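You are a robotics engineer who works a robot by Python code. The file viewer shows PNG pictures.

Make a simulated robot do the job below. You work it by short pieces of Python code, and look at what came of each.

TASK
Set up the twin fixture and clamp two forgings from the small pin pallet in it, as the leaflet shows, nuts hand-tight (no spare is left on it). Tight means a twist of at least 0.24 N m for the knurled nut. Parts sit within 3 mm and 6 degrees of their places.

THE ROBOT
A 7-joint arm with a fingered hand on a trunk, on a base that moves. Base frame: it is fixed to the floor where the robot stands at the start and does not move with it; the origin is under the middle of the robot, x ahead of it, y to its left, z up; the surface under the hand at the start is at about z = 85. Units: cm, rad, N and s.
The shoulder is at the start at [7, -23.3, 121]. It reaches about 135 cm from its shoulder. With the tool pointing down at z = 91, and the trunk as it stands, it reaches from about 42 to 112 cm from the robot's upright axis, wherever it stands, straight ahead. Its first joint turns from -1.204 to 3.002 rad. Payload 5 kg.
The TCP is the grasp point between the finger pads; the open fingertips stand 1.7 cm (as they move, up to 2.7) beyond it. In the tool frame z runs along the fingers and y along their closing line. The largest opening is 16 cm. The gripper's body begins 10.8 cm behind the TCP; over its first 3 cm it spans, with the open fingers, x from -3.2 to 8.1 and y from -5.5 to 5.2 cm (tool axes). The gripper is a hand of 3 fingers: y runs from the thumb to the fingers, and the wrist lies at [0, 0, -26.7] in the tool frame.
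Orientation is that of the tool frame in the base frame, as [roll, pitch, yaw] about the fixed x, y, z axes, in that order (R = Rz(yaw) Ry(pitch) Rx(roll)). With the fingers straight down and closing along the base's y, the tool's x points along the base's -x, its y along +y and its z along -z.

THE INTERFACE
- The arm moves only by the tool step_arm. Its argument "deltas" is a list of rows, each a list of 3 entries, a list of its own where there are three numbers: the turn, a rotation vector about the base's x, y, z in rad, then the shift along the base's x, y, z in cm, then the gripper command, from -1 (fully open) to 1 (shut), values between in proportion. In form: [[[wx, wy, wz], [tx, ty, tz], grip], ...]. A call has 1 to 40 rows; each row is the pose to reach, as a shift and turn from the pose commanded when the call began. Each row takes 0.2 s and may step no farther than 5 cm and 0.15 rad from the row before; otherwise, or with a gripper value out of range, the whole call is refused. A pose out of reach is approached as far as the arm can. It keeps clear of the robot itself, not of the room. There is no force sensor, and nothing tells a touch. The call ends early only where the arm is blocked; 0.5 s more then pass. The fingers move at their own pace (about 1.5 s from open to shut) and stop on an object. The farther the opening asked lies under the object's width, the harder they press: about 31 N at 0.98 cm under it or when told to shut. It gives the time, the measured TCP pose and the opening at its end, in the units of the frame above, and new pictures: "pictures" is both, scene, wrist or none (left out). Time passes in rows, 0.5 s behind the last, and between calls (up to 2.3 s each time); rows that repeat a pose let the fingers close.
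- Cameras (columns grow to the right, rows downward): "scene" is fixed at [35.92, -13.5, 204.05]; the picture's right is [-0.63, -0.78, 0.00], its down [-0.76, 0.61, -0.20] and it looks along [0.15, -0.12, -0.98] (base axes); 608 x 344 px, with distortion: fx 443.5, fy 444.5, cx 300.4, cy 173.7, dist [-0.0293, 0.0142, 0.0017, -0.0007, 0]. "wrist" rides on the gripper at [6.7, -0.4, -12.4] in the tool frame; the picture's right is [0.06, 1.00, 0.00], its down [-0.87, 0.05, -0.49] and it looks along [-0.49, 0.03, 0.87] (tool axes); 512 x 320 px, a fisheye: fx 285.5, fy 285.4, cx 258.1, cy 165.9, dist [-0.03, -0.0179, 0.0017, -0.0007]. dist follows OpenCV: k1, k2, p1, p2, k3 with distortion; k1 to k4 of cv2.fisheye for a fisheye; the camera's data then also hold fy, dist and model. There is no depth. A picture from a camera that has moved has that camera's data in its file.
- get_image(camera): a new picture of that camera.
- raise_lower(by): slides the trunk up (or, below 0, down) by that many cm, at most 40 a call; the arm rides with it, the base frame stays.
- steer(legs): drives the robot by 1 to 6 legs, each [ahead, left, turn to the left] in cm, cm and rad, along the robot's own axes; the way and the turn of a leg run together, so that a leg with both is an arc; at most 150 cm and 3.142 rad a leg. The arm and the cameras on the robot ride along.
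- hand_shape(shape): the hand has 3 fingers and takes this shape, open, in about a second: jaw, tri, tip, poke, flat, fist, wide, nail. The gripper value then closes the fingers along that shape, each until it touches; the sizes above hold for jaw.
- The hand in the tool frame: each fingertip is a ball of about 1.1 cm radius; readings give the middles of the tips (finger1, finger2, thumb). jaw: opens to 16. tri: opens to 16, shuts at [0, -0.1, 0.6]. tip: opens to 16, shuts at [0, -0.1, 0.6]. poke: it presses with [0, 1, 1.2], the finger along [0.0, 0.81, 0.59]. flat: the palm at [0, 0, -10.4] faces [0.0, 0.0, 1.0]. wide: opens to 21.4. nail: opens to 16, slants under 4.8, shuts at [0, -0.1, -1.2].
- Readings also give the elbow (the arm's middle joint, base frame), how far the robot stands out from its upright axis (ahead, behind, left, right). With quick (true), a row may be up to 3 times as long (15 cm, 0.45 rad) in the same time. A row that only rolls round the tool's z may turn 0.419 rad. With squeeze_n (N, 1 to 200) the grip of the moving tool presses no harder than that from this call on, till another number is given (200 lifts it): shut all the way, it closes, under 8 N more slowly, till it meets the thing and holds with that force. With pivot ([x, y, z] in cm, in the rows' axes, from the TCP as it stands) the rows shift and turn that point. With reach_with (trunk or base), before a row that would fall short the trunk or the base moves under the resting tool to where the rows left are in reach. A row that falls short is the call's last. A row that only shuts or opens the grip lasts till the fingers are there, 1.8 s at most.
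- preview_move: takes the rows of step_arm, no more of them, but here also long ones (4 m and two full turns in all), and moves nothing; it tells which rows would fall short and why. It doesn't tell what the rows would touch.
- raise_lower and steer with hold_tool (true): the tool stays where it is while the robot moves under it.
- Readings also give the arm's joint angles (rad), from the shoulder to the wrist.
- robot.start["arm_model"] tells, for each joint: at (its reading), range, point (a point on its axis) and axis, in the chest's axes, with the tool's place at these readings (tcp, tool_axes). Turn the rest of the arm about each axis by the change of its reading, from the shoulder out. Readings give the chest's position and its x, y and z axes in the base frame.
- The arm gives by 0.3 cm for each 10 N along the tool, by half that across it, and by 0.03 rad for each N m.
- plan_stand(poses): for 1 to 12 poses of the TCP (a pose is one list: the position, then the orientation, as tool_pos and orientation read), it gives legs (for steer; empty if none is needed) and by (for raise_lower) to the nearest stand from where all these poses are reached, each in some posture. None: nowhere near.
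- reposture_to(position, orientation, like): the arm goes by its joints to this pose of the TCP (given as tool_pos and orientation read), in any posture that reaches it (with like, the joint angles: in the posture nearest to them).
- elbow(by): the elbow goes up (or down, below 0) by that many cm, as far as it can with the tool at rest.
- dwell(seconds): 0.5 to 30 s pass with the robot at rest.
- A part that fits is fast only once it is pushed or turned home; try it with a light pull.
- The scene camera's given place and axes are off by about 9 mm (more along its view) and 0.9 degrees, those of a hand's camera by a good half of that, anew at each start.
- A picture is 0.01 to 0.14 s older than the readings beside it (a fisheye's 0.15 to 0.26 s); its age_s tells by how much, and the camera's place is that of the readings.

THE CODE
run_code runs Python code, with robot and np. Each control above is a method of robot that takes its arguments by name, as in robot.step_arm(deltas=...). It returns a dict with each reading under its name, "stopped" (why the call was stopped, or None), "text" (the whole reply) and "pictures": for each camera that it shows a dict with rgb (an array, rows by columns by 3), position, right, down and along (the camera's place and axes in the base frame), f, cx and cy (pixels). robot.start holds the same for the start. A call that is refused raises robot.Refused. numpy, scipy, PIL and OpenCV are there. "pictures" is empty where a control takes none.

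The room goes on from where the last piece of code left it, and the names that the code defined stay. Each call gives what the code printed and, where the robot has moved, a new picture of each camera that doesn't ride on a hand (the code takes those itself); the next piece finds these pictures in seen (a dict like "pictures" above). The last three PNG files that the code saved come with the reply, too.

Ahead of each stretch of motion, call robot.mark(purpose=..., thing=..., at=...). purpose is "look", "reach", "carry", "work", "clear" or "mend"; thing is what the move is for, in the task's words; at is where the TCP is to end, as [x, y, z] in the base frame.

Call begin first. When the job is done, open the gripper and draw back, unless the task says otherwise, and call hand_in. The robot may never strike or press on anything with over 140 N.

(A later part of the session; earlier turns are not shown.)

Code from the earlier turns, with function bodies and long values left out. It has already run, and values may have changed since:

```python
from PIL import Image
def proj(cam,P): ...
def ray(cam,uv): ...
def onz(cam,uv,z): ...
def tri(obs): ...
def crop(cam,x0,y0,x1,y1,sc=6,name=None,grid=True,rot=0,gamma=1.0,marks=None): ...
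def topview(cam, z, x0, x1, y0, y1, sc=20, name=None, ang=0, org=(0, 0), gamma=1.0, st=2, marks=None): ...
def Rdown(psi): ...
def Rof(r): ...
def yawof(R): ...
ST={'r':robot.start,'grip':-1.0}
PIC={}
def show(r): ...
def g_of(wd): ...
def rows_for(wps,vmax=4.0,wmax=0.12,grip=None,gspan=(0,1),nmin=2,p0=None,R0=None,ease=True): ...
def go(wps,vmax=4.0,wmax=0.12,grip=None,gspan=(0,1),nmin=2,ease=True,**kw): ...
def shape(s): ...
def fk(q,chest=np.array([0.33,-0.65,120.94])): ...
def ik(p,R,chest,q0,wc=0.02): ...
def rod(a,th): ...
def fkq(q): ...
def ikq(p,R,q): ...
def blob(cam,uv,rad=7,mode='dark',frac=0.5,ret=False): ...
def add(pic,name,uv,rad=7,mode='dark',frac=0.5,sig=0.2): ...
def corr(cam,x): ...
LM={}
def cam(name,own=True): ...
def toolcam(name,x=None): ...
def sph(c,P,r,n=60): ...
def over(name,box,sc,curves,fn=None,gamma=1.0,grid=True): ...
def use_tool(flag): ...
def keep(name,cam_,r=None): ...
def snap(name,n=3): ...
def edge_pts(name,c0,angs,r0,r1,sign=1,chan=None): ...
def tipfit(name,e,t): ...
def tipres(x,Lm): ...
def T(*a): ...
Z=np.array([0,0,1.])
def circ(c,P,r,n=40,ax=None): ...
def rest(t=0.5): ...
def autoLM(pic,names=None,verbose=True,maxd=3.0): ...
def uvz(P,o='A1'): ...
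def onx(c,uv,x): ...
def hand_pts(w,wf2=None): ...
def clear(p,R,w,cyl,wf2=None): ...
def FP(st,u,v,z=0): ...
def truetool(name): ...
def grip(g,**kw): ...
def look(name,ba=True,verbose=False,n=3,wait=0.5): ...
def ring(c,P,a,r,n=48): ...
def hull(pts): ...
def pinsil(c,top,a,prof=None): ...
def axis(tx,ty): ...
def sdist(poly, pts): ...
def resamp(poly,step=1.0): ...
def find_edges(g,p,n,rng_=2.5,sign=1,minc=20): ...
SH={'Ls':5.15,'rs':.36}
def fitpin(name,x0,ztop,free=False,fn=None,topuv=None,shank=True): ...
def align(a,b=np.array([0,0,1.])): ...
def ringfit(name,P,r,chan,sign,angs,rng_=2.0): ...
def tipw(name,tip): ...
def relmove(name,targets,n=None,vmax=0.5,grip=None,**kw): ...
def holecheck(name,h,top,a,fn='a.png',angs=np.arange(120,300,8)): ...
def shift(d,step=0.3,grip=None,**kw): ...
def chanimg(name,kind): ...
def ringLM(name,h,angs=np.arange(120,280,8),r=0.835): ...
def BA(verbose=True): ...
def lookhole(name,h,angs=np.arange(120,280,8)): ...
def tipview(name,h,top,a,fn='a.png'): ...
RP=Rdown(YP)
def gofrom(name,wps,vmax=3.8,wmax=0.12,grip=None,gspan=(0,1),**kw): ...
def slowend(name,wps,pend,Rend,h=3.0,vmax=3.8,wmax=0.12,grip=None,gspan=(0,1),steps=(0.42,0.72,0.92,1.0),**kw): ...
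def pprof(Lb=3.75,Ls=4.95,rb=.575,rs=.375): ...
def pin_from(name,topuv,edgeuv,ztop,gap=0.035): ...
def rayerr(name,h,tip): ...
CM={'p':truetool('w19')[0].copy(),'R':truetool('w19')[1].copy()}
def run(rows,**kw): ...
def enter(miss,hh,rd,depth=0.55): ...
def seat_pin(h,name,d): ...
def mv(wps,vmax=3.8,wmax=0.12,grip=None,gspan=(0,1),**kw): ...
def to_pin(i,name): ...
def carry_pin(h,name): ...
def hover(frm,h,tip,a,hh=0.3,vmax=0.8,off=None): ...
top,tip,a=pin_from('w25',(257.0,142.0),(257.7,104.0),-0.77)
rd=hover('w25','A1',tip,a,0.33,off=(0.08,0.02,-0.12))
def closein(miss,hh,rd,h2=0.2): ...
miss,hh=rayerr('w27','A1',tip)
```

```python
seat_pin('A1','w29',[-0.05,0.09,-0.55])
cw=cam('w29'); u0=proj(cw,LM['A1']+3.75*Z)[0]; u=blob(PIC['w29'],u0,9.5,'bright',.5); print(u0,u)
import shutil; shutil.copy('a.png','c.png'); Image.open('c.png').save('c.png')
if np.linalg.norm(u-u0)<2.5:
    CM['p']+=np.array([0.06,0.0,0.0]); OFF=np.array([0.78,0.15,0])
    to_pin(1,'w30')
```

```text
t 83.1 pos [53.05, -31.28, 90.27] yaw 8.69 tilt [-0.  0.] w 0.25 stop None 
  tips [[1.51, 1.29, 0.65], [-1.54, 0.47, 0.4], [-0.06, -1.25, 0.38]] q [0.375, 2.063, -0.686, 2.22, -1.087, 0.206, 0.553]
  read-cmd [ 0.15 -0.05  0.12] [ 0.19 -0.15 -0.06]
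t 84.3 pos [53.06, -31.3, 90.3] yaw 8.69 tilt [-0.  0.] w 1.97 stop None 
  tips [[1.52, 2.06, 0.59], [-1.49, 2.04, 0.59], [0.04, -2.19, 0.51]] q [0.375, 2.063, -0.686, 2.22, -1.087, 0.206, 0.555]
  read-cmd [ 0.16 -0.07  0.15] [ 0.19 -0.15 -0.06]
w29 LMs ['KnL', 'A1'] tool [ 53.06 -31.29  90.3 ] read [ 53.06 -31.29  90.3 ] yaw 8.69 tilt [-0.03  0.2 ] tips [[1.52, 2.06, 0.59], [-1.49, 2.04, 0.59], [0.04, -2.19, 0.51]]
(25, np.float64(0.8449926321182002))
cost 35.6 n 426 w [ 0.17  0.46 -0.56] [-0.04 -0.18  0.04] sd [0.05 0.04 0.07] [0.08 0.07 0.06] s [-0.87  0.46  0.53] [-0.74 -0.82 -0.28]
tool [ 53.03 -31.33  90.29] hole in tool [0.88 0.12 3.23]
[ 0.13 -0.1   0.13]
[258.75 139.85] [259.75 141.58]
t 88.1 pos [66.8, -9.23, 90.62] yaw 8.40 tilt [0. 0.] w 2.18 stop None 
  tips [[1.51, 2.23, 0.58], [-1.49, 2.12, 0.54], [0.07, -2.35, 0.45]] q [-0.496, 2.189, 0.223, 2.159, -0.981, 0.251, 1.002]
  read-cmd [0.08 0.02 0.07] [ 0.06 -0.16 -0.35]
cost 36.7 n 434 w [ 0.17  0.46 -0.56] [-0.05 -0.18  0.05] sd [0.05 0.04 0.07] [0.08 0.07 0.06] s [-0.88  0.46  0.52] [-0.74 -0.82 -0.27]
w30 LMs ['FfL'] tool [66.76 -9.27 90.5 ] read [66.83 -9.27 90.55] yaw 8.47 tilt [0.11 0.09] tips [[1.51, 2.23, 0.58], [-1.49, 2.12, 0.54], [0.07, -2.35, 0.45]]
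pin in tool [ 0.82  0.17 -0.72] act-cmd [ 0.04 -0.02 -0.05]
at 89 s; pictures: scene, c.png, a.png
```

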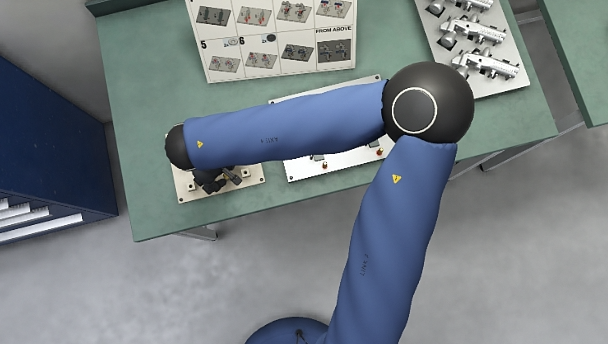

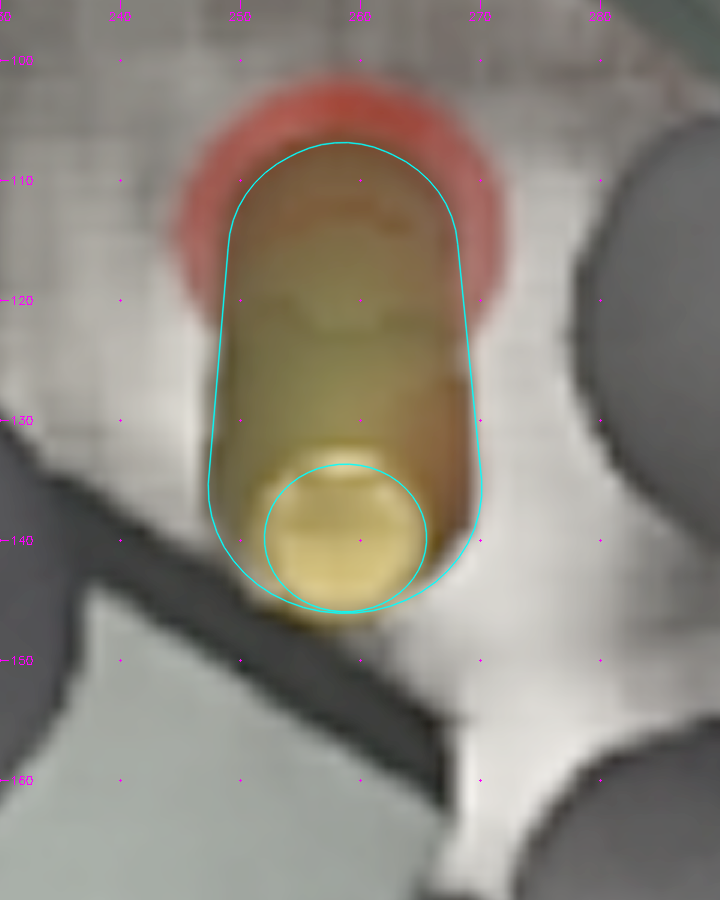

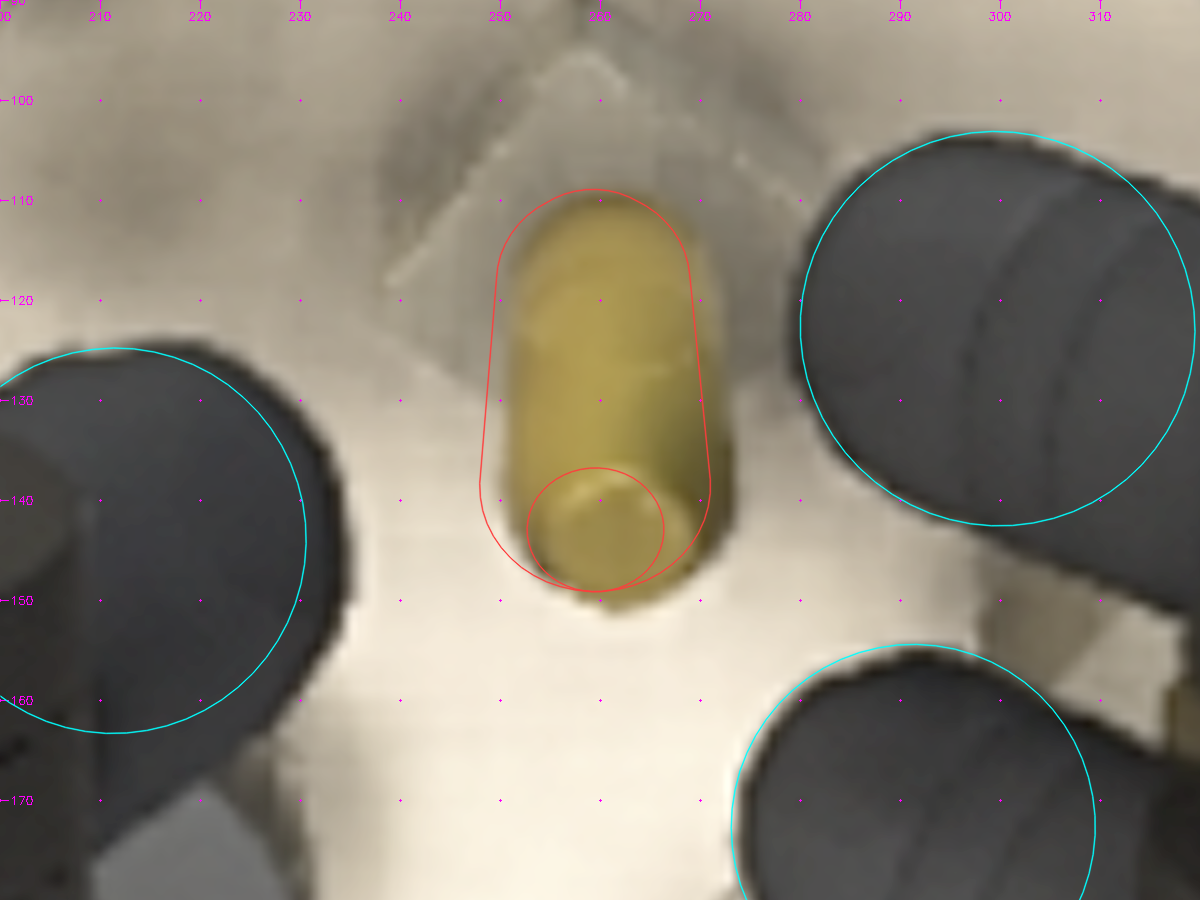

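```python
grip(g_of(0.25),squeeze_n=8)
c=look('w31',ba=False); tt=np.array(c['tips'])
if 1.1<tt[0,1]<1.7 and tt[2,1]<-0.85: c=carry_pin('A2','w32')
```

```text
t 89.9 pos [66.78, -9.23, 90.6] yaw 8.51 tilt [0. 0.] w 0.25 stop None 
  tips [[1.49, 1.46, 0.72], [-1.54, 0.92, 0.61], [-0.04, -1.52, 0.49]] q [-0.494, 2.189, 0.222, 2.161, -0.981, 0.25, 1.002]
  read-cmd [0.06 0.02 0.05] [ 0.06 -0.16 -0.24]
w31 LMs ['FfL', 'KfR'] tool [66.63 -9.19 90.6 ] read [66.63 -9.19 90.6 ] yaw 8.51 tilt [0.16 0.06] tips [[1.49, 1.46, 0.72], [-1.5, 0.48, 0.44], [0.02, -1.25, 0.43]]
t 94.1 pos [56.94, -35.07, 93.59] yaw 8.78 tilt [-0.01  0.06] w 0.24 stop None 
  tips [[1.49, 1.45, 0.56], [-1.5, 0.48, 0.44], [-0.03, -1.12, 0.46]] q [0.354, 2.072, -0.637, 2.068, -1.119, 0.349, 0.433]
  read-cmd [ 0.15 -0.02 -0.05] [ 0.03 -0.21  0.04]
w32 LMs ['FfR', 'FfL', 'FnL', 'KnL', 'KfR', 'A2'] tool [ 56.95 -35.06  93.63] read [ 56.95 -35.06  93.63] yaw 8.72 tilt [-0.85  3.26] tips [[1.49, 1.45, 0.56], [-1.5, 0.48, 0.44], [-0.03, -1.12, 0.46]]
(34, np.float64(0.8353151924193383))
cost 38.0 n 454 w [ 0.17  0.46 -0.56] [-0.04 -0.17  0.05] sd [0.05 0.04 0.07] [0.08 0.07 0.06] s [-0.88  0.45  0.52] [-0.74 -0.82 -0.27]
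tool [ 56.88 -35.06  93.61] hole in tool [ 0.79 -0.16  6.57]
act-cmd [ 0.09 -0.01 -0.03]
at 95 s; pictures: scene, a.png
```

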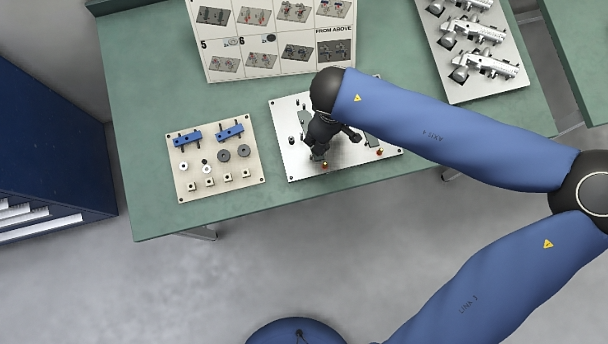

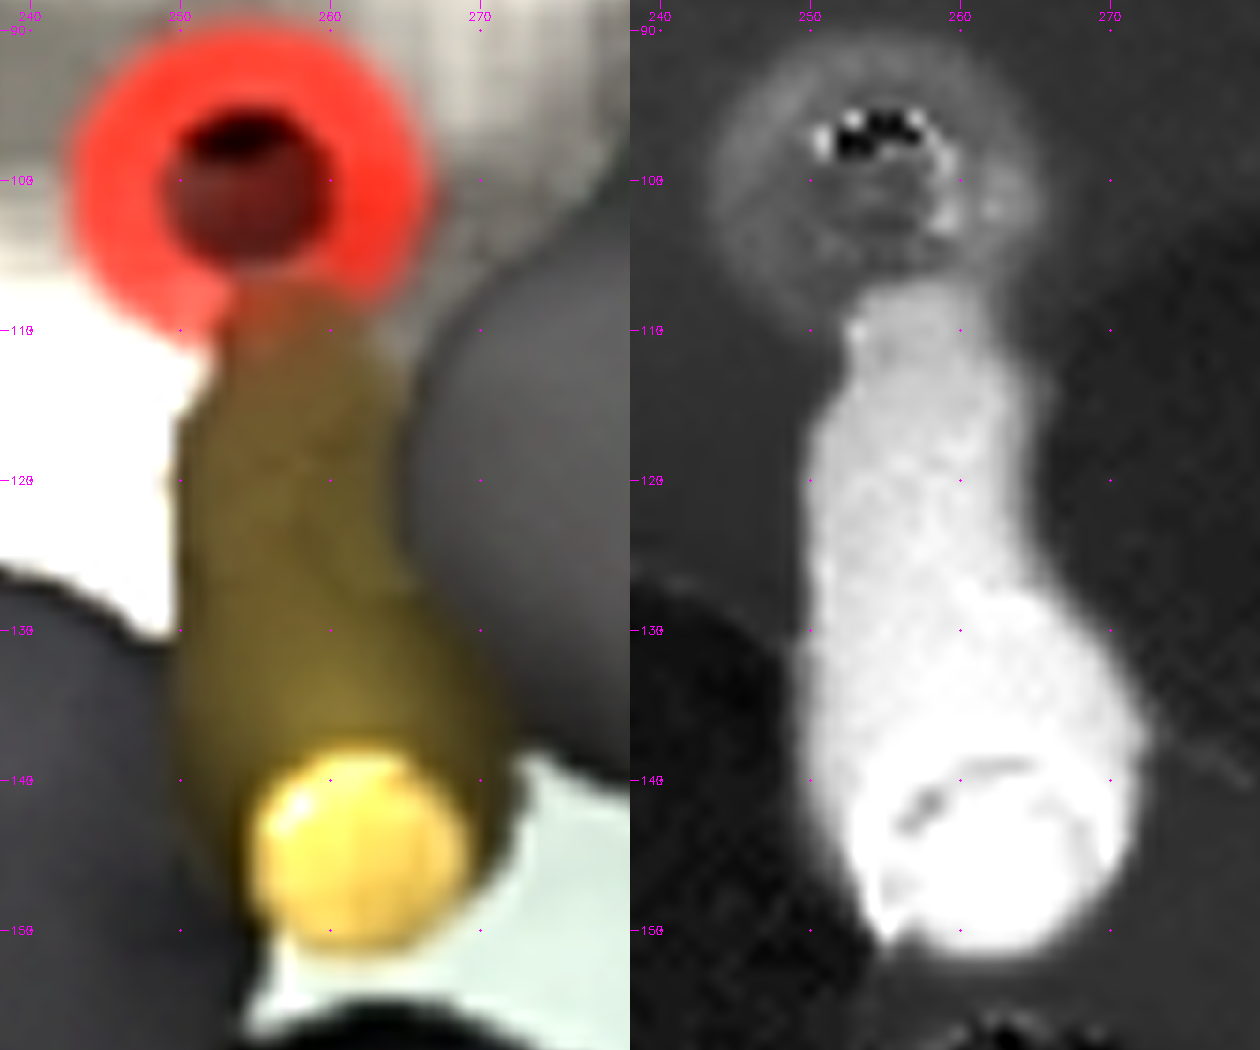

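```python
top,tip,a=pin_from('w32',(262.0,144.8),(257.7,106.6),-0.68)
rd=hover('w32','A2',tip,a,0.28,off=(0.08,0.0,0.02))
c=lookhole('w33','A2',np.arange(100,300,8)); tipview('w33','A2',tip-SH['Ls']*a,a); miss,hh=rayerr('w33','A2',tip); print('act-cmd',truetool('w33')[0]-CM['p'])
```

```text
top [ 0.71  0.3  -0.68] tip [0.66 0.06 4.42] lean [-0.5  -2.73]
t 96.2 pos [56.8, -35.1, 91.79] yaw 8.68 tilt [-0.01  0.05] w 0.24 stop None 
  tips [[1.49, 1.45, 0.56], [-1.5, 0.48, 0.44], [-0.03, -1.12, 0.46]] q [0.354, 2.056, -0.665, 2.073, -1.1, 0.314, 0.436]
  read-cmd [0.22 0.05 0.07] [ 0.4  -0.33 -0.08]
w33 LMs ['FfL', 'FnL', 'KnR', 'KnL', 'KfR'] tool [ 56.8  -35.1   91.79] read [ 56.8  -35.1   91.79] yaw 8.69 tilt [-0.46  3.03] tips [[1.49, 1.45, 0.56], [-1.5, 0.48, 0.44], [-0.03, -1.12, 0.46]]
(24, np.float64(0.8455877787877069))
cost 38.8 n 466 w [ 0.17  0.46 -0.56] [-0.05 -0.17  0.05] sd [0.05 0.04 0.07] [0.08 0.07 0.06] s [-0.9   0.45  0.52] [-0.74 -0.81 -0.27]
tool [ 56.74 -35.13  91.75] hole in tool [0.68 0.03 4.7 ]
tip-hole [0.02 0.02 0.28] axis [0.41 0.39]
height 0.28 miss along the ray [0.11 0.05 0.  ]
act-cmd [0.16 0.02 0.03]
at 97 s; pictures: scene, a.png
```

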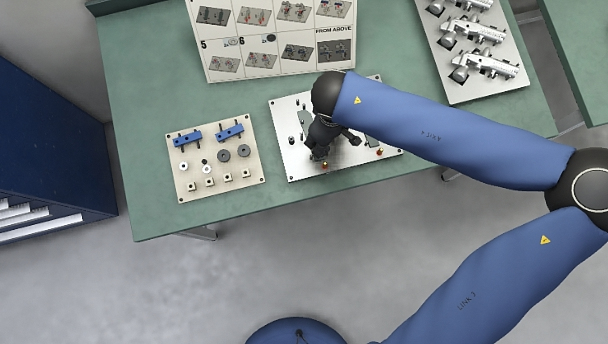

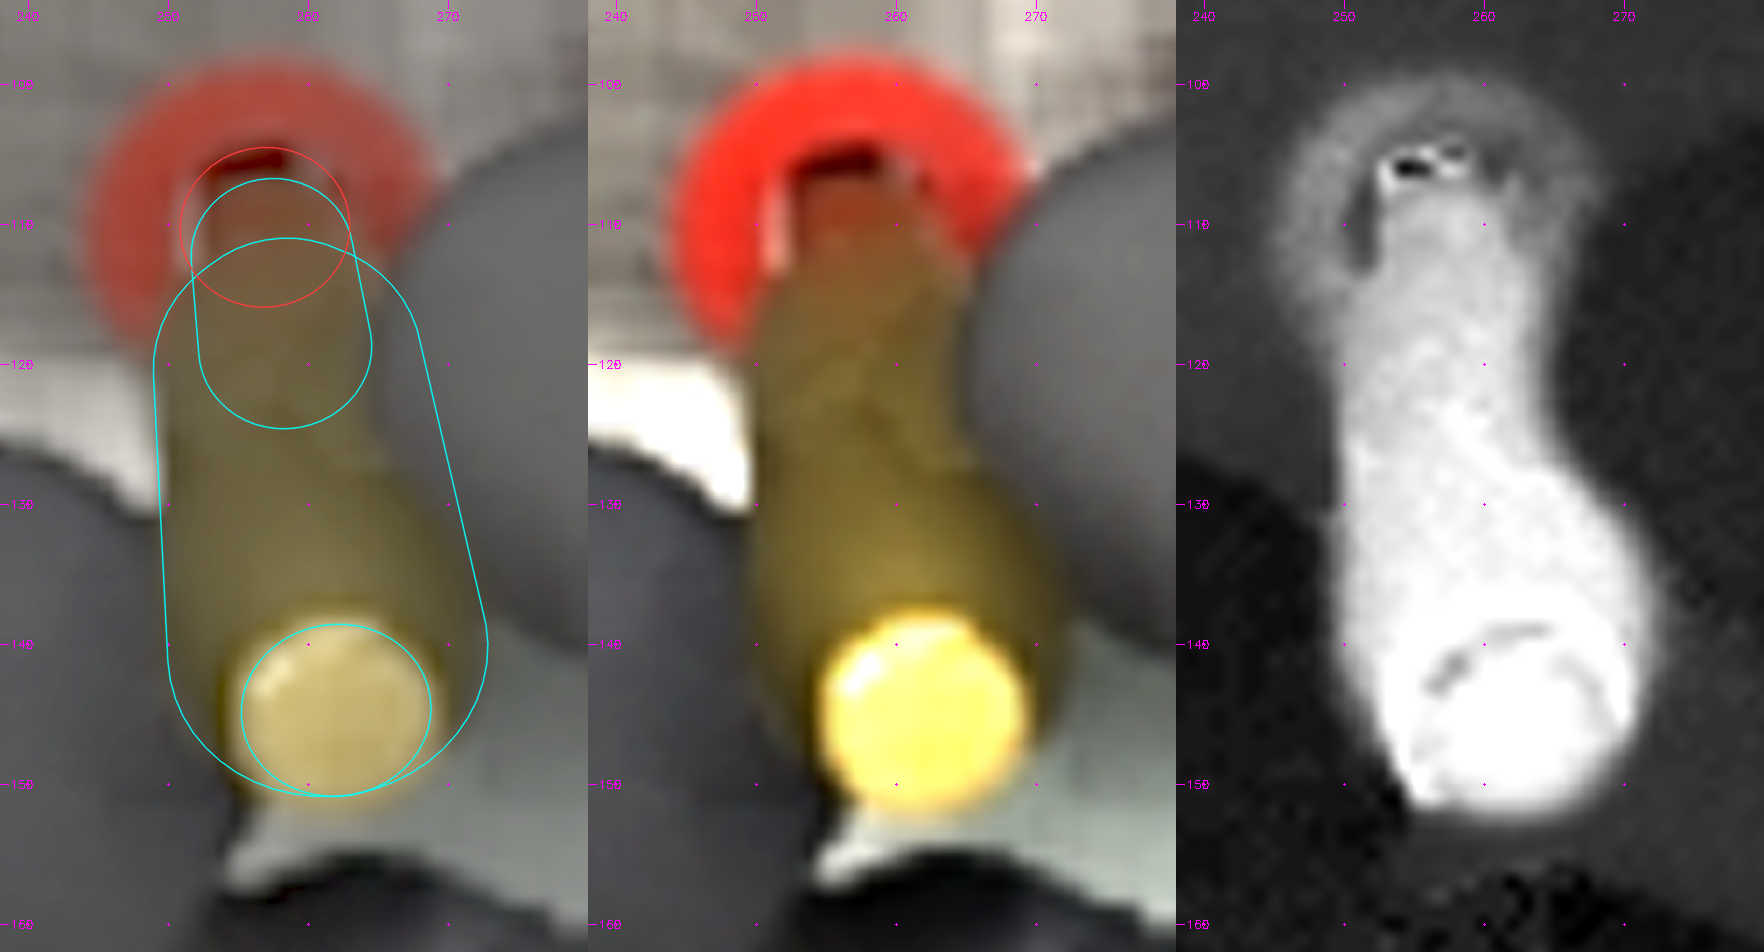

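```python
robot.mark(purpose='work',thing='locating pin',at=[56.72,-35.13,90.35])
enter(miss*0.9,hh,rd*np.array([.7,.7,1]),0.6)
c=lookhole('w34','A2',np.arange(100,280,8)); tipview('w34','A2',tip-SH['Ls']*a,a); print(truetool('w34')[0]-CM['p'])
```

```text
t 98.2 pos [56.36, -35.12, 91.32] yaw 8.68 tilt [-0.01  0.05] w 0.29 stop None 
  tips [[1.49, 1.45, 0.56], [-1.5, 0.48, 0.44], [-0.03, -1.12, 0.46]] q [0.354, 2.051, -0.674, 2.075, -1.093, 0.305, 0.436]
  read-cmd [-0.2   0.05  0.48] [ 0.4  -0.33 -0.08]
w34 LMs ['FfL', 'FnL', 'KnL', 'KfR'] tool [ 56.36 -35.13  91.32] read [ 56.36 -35.13  91.32] yaw 8.68 tilt [-0.58  3.02] tips [[1.49, 1.45, 0.56], [-1.5, 0.48, 0.44], [-0.03, -1.12, 0.46]]
(20, np.float64(0.8516669038217425))
cost 42.8 n 476 w [ 0.17  0.46 -0.56] [-0.05 -0.17  0.05] sd [0.05 0.04 0.07] [0.08 0.07 0.06] s [-0.89  0.45  0.52] [-0.74 -0.81 -0.27]
tool [ 56.56 -35.1   91.27] hole in tool [ 0.52 -0.02  4.21]
tip-hole [-0.15  0.06 -0.21] axis [0.4  0.38]
[-0.01  0.07  0.43]
at 99 s; pictures: scene, a.png
```

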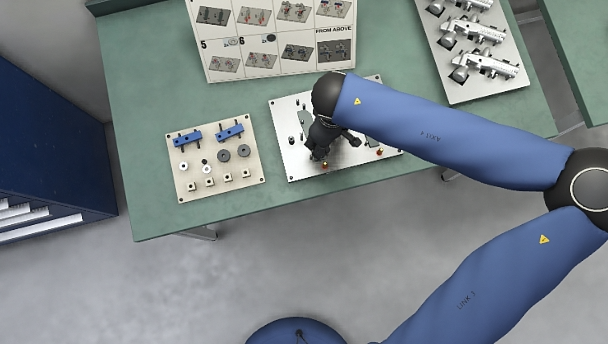

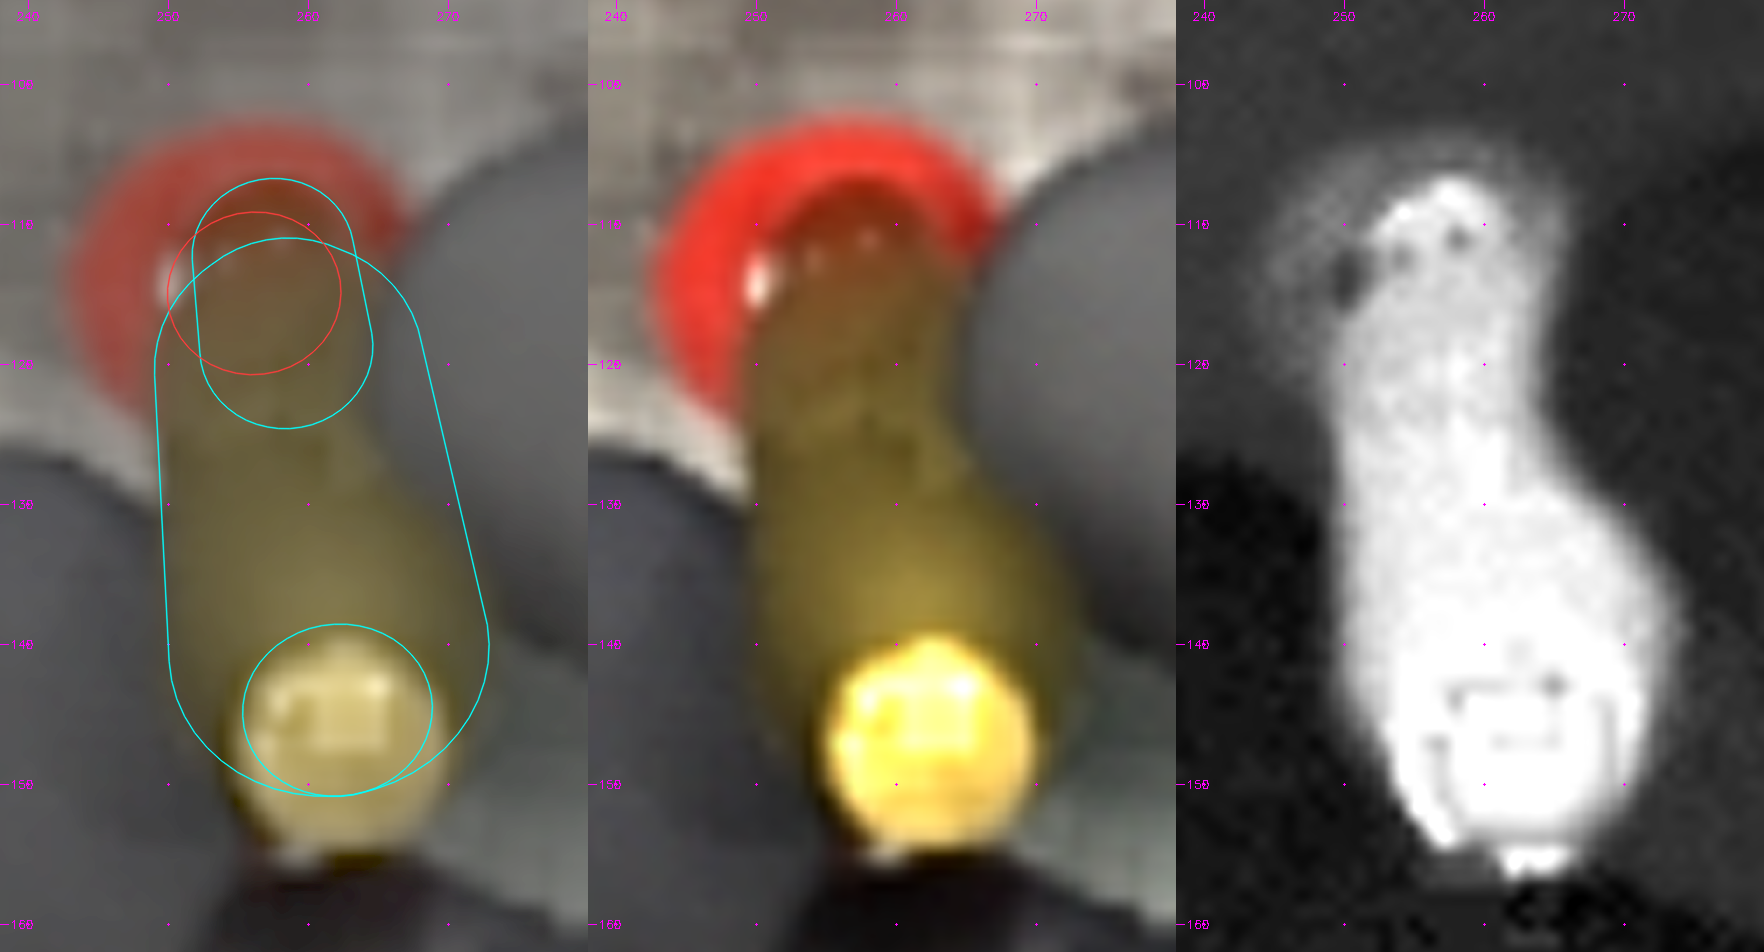

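```python
robot.mark(purpose='mend',thing='locating pin',at=[56.7,-35.13,91.5])
run([[[0,0,0],d,ST['grip']] for d in ([0,0,0.3],[0.03,-0.02,0.6],[0.06,-0.04,0.75])])
c=lookhole('w35','A2',np.arange(100,300,8)); tipview('w35','A2',tip-SH['Ls']*a,a); print('act-cmd',truetool('w35')[0]-CM['p'])
```

```text
t 99.5 pos [56.64, -35.0, 91.66] yaw 8.69 tilt [-0.01  0.05] w 0.27 stop None 
  tips [[1.49, 1.45, 0.56], [-1.5, 0.48, 0.44], [-0.03, -1.12, 0.46]] q [0.356, 2.056, -0.667, 2.077, -1.098, 0.311, 0.438]
  read-cmd [0.02 0.21 0.07] [ 0.41 -0.44 -0.08]
w35 LMs ['FfL', 'FnL', 'KnL', 'KfR', 'A1'] tool [ 56.64 -35.02  91.64] read [ 56.64 -35.02  91.64] yaw 8.69 tilt [-0.46  3.03] tips [[1.49, 1.45, 0.56], [-1.5, 0.48, 0.44], [-0.03, -1.12, 0.46]]
(25, np.float64(0.8294712531147451))
cost 43.0 n 486 w [ 0.17  0.46 -0.57] [-0.05 -0.17  0.05] sd [0.05 0.04 0.07] [0.08 0.07 0.06] s [-0.89  0.45  0.52] [-0.74 -0.81 -0.27]
tool [ 56.63 -35.05  91.66] hole in tool [ 0.6  -0.07  4.6 ]
tip-hole [-0.08  0.11  0.18] axis [0.43 0.41]
act-cmd [0.   0.16 0.07]
at 100 s; pictures: scene, a.png
```

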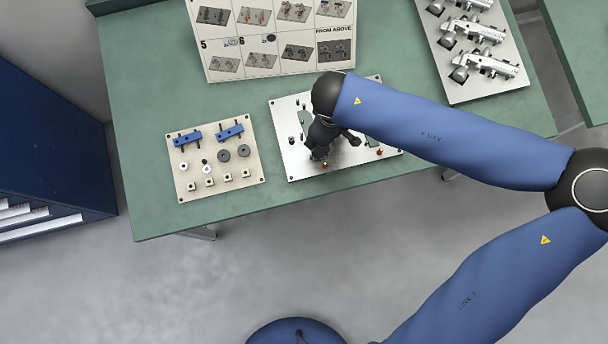

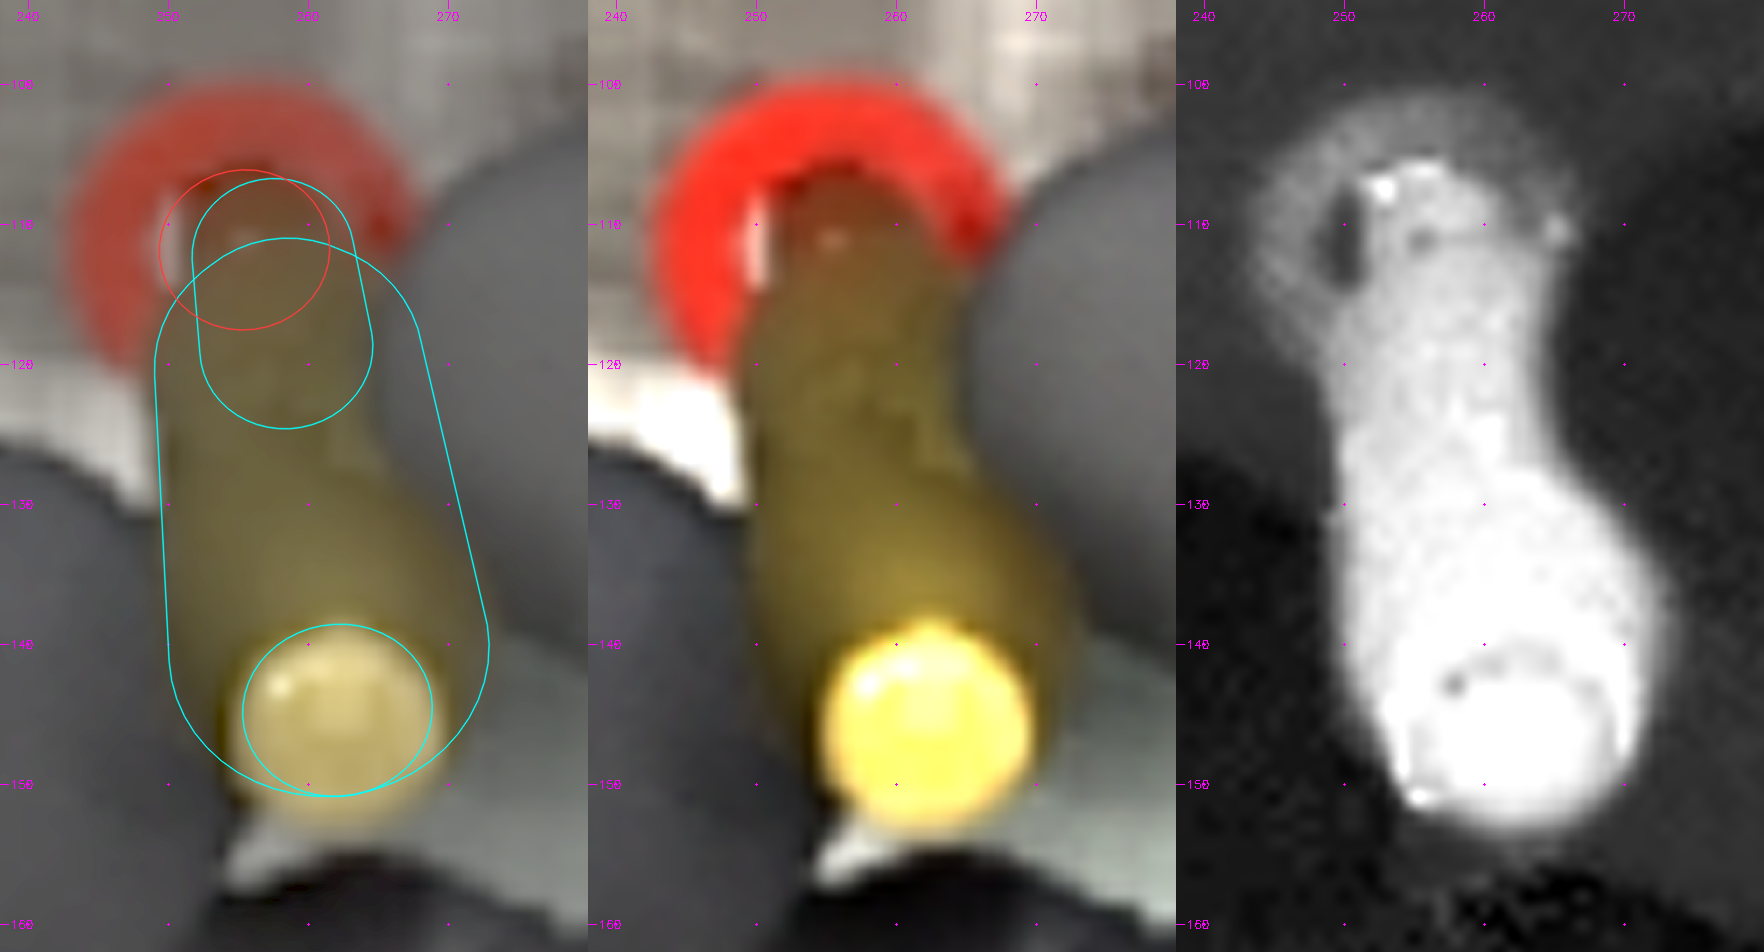

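```python
top,tip,a=pin_from('w35',(262.2,146.0),(257.0,106.8),-0.76)
miss,hh=rayerr('w35','A2',tip)
run([[[0,0,0],d,ST['grip']] for d in ([0.03,-0.02,-0.08],[0.06,-0.03,-0.18])])
c=lookhole('w36','A2',np.arange(100,300,8)); tipview('w36','A2',tip-SH['Ls']*a,a); miss,hh=rayerr('w36','A2',tip); print('act-cmd',truetool('w36')[0]-CM['p'])
```

```text
top [ 0.68  0.31 -0.76] tip [0.67 0.01 4.34] lean [-0.11 -3.36]
height 0.26 miss along the ray [0.   0.08 0.  ]
t 100.6 pos [56.73, -35.2, 91.55] yaw 8.68 tilt [-0.01  0.05] w 0.27 stop None 
  tips [[1.49, 1.45, 0.56], [-1.5, 0.48, 0.44], [-0.03, -1.12, 0.46]] q [0.354, 2.053, -0.667, 2.073, -1.098, 0.311, 0.436]
  read-cmd [0.05 0.04 0.14] [ 0.52 -0.36 -0.08]
w36 LMs ['FfL', 'FnL', 'KnR', 'KnL', 'KfR'] tool [ 56.72 -35.2   91.57] read [ 56.72 -35.2   91.57] yaw 8.68 tilt [-0.51  2.97] tips [[1.49, 1.45, 0.56], [-1.5, 0.48, 0.44], [-0.03, -1.12, 0.46]]
(23, np.float64(0.8448072749021068))
cost 44.0 n 498 w [ 0.17  0.46 -0.56] [-0.05 -0.18  0.05] sd [0.05 0.04 0.07] [0.08 0.07 0.06] s [-0.9   0.45  0.52] [-0.74 -0.81 -0.27]
tool [ 56.73 -35.14  91.53] hole in tool [0.69 0.04 4.48]
tip-hole [ 0.02 -0.03  0.14] axis [ 0.1  -0.33]
height 0.14 miss along the ray [ 0.07 -0.02  0.  ]
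act-cmd [0.05 0.1  0.12]
at 101 s; pictures: scene, a.png
```

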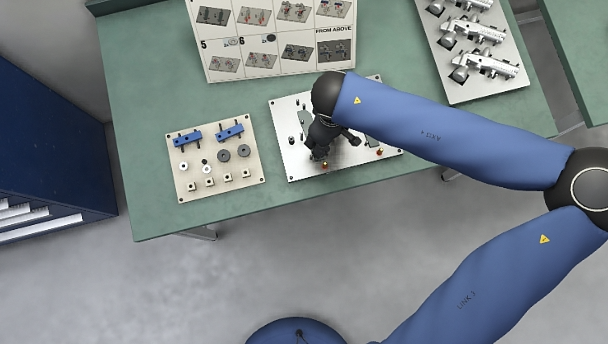

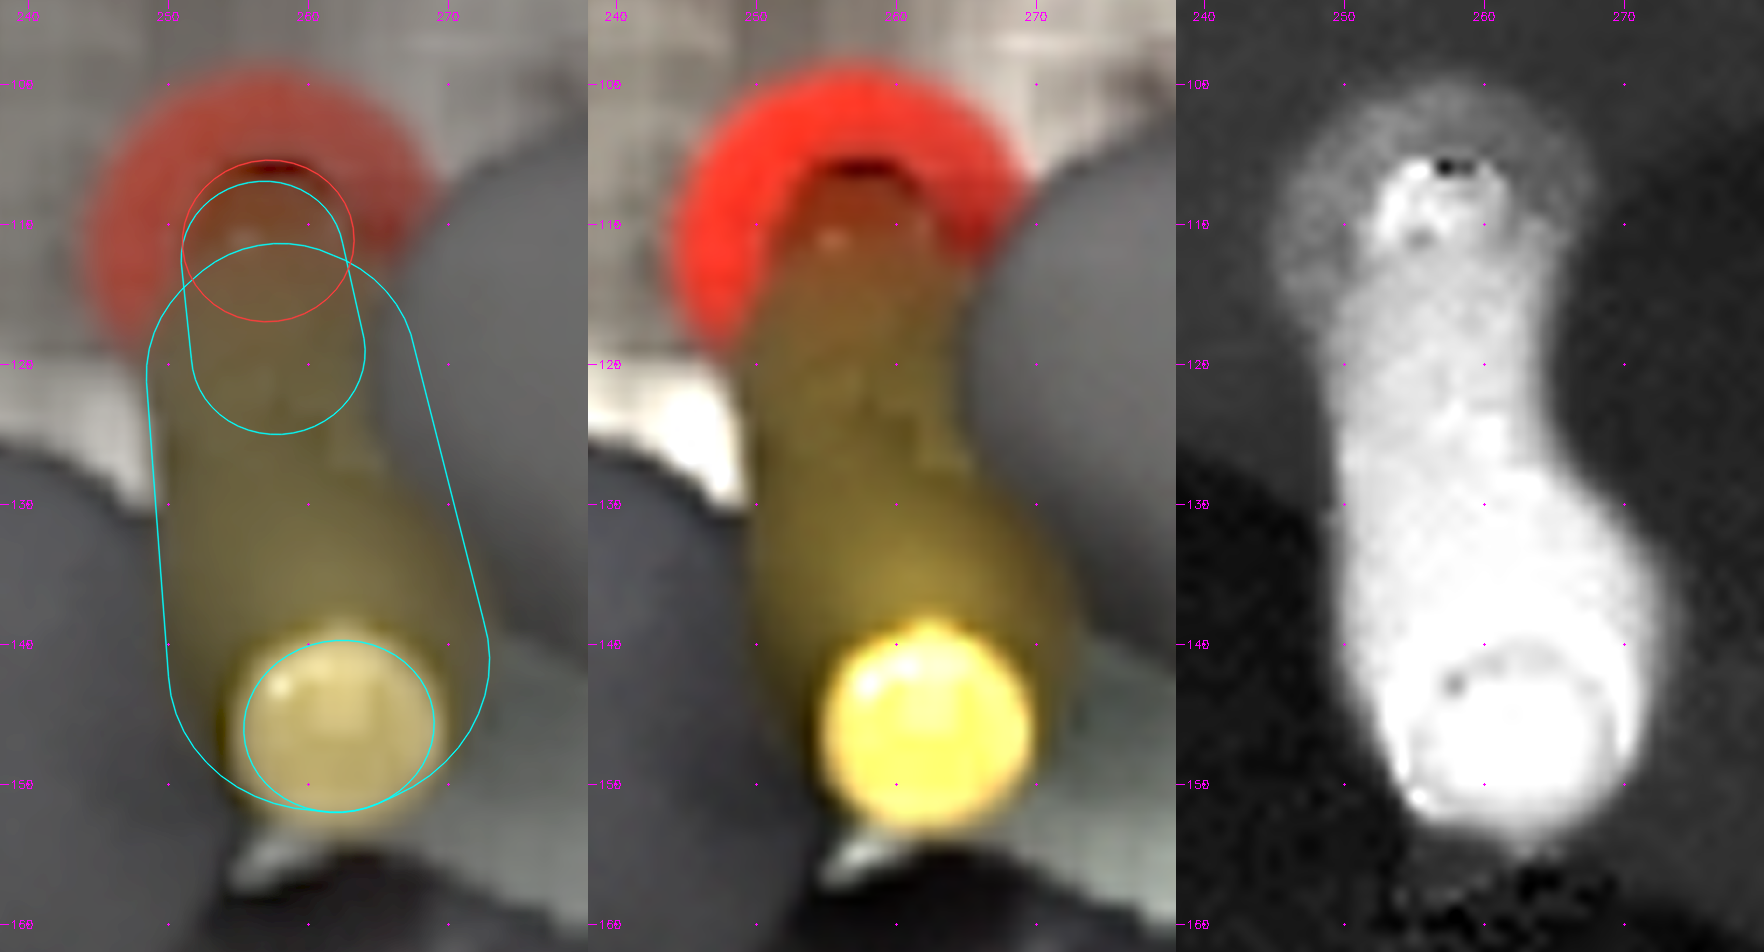

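```python
robot.mark(purpose='work',thing='locating pin',at=[56.73,-35.13,90.3])
run([[[0,0,0],d,ST['grip']] for d in ([0.0,0.015,-0.12],[0.01,0.03,-0.25],[0.02,0.04,-0.4],[0.02,0.04,-0.55])])
c=lookhole('w37','A2',np.arange(100,280,8)); tipview('w37','A2',tip-SH['Ls']*a,a); print('act-cmd',truetool('w37')[0]-CM['p'])
```

```text
t 102.4 pos [56.73, -35.24, 90.87] yaw 8.68 tilt [-0.01  0.05] w 0.27 stop None 
  tips [[1.49, 1.45, 0.56], [-1.5, 0.48, 0.44], [-0.03, -1.12, 0.46]] q [0.353, 2.046, -0.674, 2.073, -1.093, 0.3, 0.438]
  read-cmd [ 0.03 -0.04  0.01] [ 0.35 -0.39 -0.08]
w37 LMs ['FfL', 'FnL', 'KnR', 'KnL', 'KfR'] tool [ 56.76 -35.26  90.87] read [ 56.76 -35.26  90.87] yaw 8.68 tilt [-0.51  2.97] tips [[1.49, 1.45, 0.56], [-1.5, 0.48, 0.44], [-0.03, -1.12, 0.46]]
(20, np.float64(0.8251594933405141))
cost 45.4 n 510 w [ 0.17  0.46 -0.56] [-0.05 -0.18  0.06] sd [0.05 0.04 0.07] [0.08 0.07 0.06] s [-0.88  0.46  0.52] [-0.74 -0.82 -0.27]
tool [ 56.77 -35.14  90.87] hole in tool [0.72 0.07 3.82]
tip-hole [ 0.05 -0.02 -0.52] axis [ 0.1  -0.29]
act-cmd [0.06 0.06 0.01]
at 103 s; pictures: scene, a.png
```

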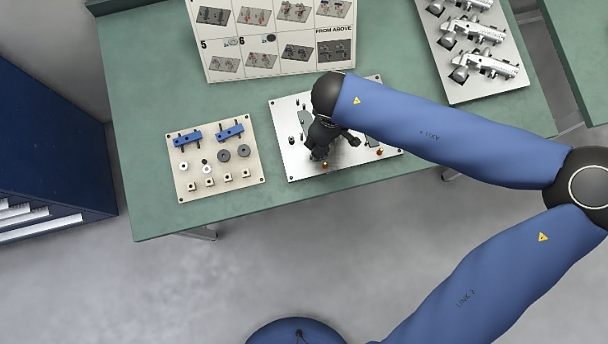

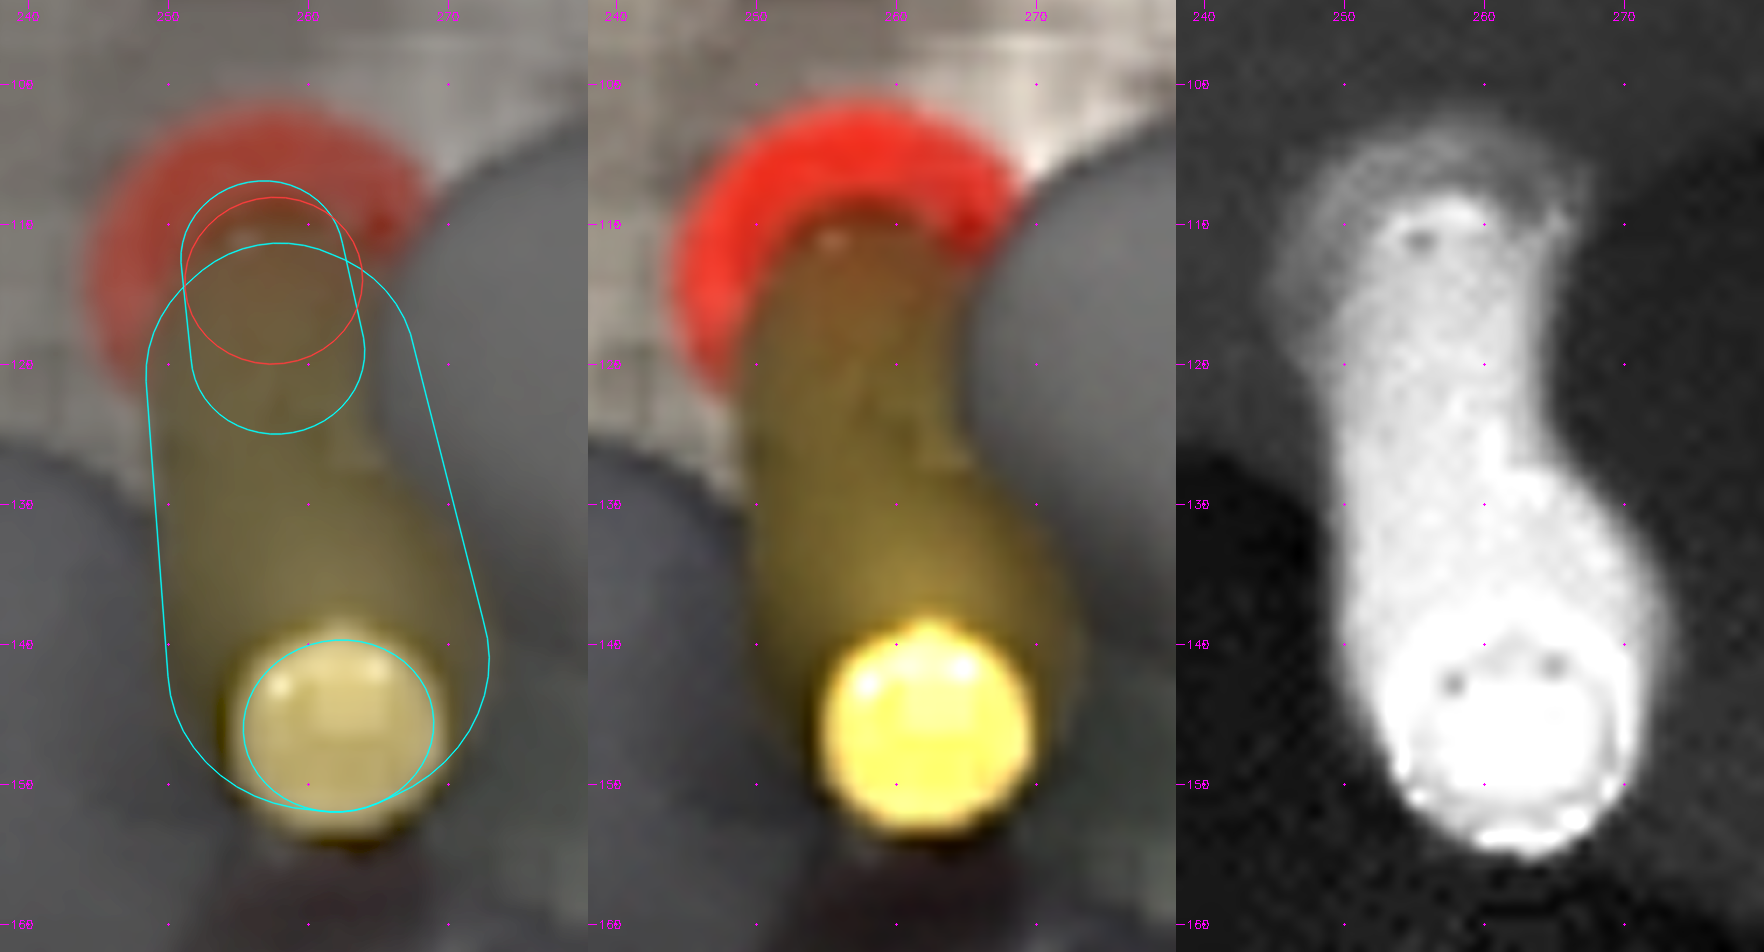

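```python
seat_pin('A2','w38',[-0.03,0.0,-0.6])
keep('s5',robot.get_image(camera='scene')['pictures']['scene'])
crop(PIC['w38'],0,0,512,320,3,'b.png',gamma=.8)
sc=[robot.get_image(camera='scene')['pictures']['scene']['rgb'].astype(float) for _ in range(6)]
PIC['s5']['rgb']=np.mean(sc,0).round().astype(np.uint8)
topview(cam('s5'),88.5,30,80,-106,-66,30,'c.png',st=2)
```

```text
t 103.6 pos [56.72, -35.19, 90.48] yaw 8.74 tilt [-0.01  0.05] w 0.27 stop None 
  tips [[1.49, 1.45, 0.56], [-1.5, 0.48, 0.44], [-0.03, -1.12, 0.46]] q [0.351, 2.042, -0.681, 2.073, -1.087, 0.295, 0.436]
  read-cmd [0.05 0.01 0.22] [ 0.47 -0.43 -0.02]
t 104.9 pos [56.72, -35.19, 90.52] yaw 8.68 tilt [-0.01  0.05] w 2.02 stop None 
  tips [[1.52, 2.16, 0.63], [-1.54, 1.96, 0.6], [0.0, -2.2, 0.49]] q [0.351, 2.042, -0.679, 2.073, -1.087, 0.295, 0.436]
  read-cmd [0.05 0.01 0.26] [ 0.35 -0.39 -0.08]
w38 LMs ['FfL', 'KnL', 'KfR', 'A2'] tool [ 56.72 -35.19  90.51] read [ 56.72 -35.19  90.51] yaw 8.68 tilt [-0.51  2.97] tips [[1.52, 2.16, 0.63], [-1.54, 1.96, 0.6], [0.0, -2.2, 0.49]]
(25, np.float64(0.8517304193610704))
cost 45.5 n 518 w [ 0.17  0.46 -0.56] [-0.05 -0.18  0.05] sd [0.05 0.04 0.07] [0.08 0.07 0.06] s [-0.89  0.46  0.52] [-0.74 -0.82 -0.27]
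tool [ 56.7 -35.2  90.5] hole in tool [0.65 0.14 3.46]
[0.03 0.   0.24]
at 105 s; pictures: scene, a.png, b.png, c.png
```

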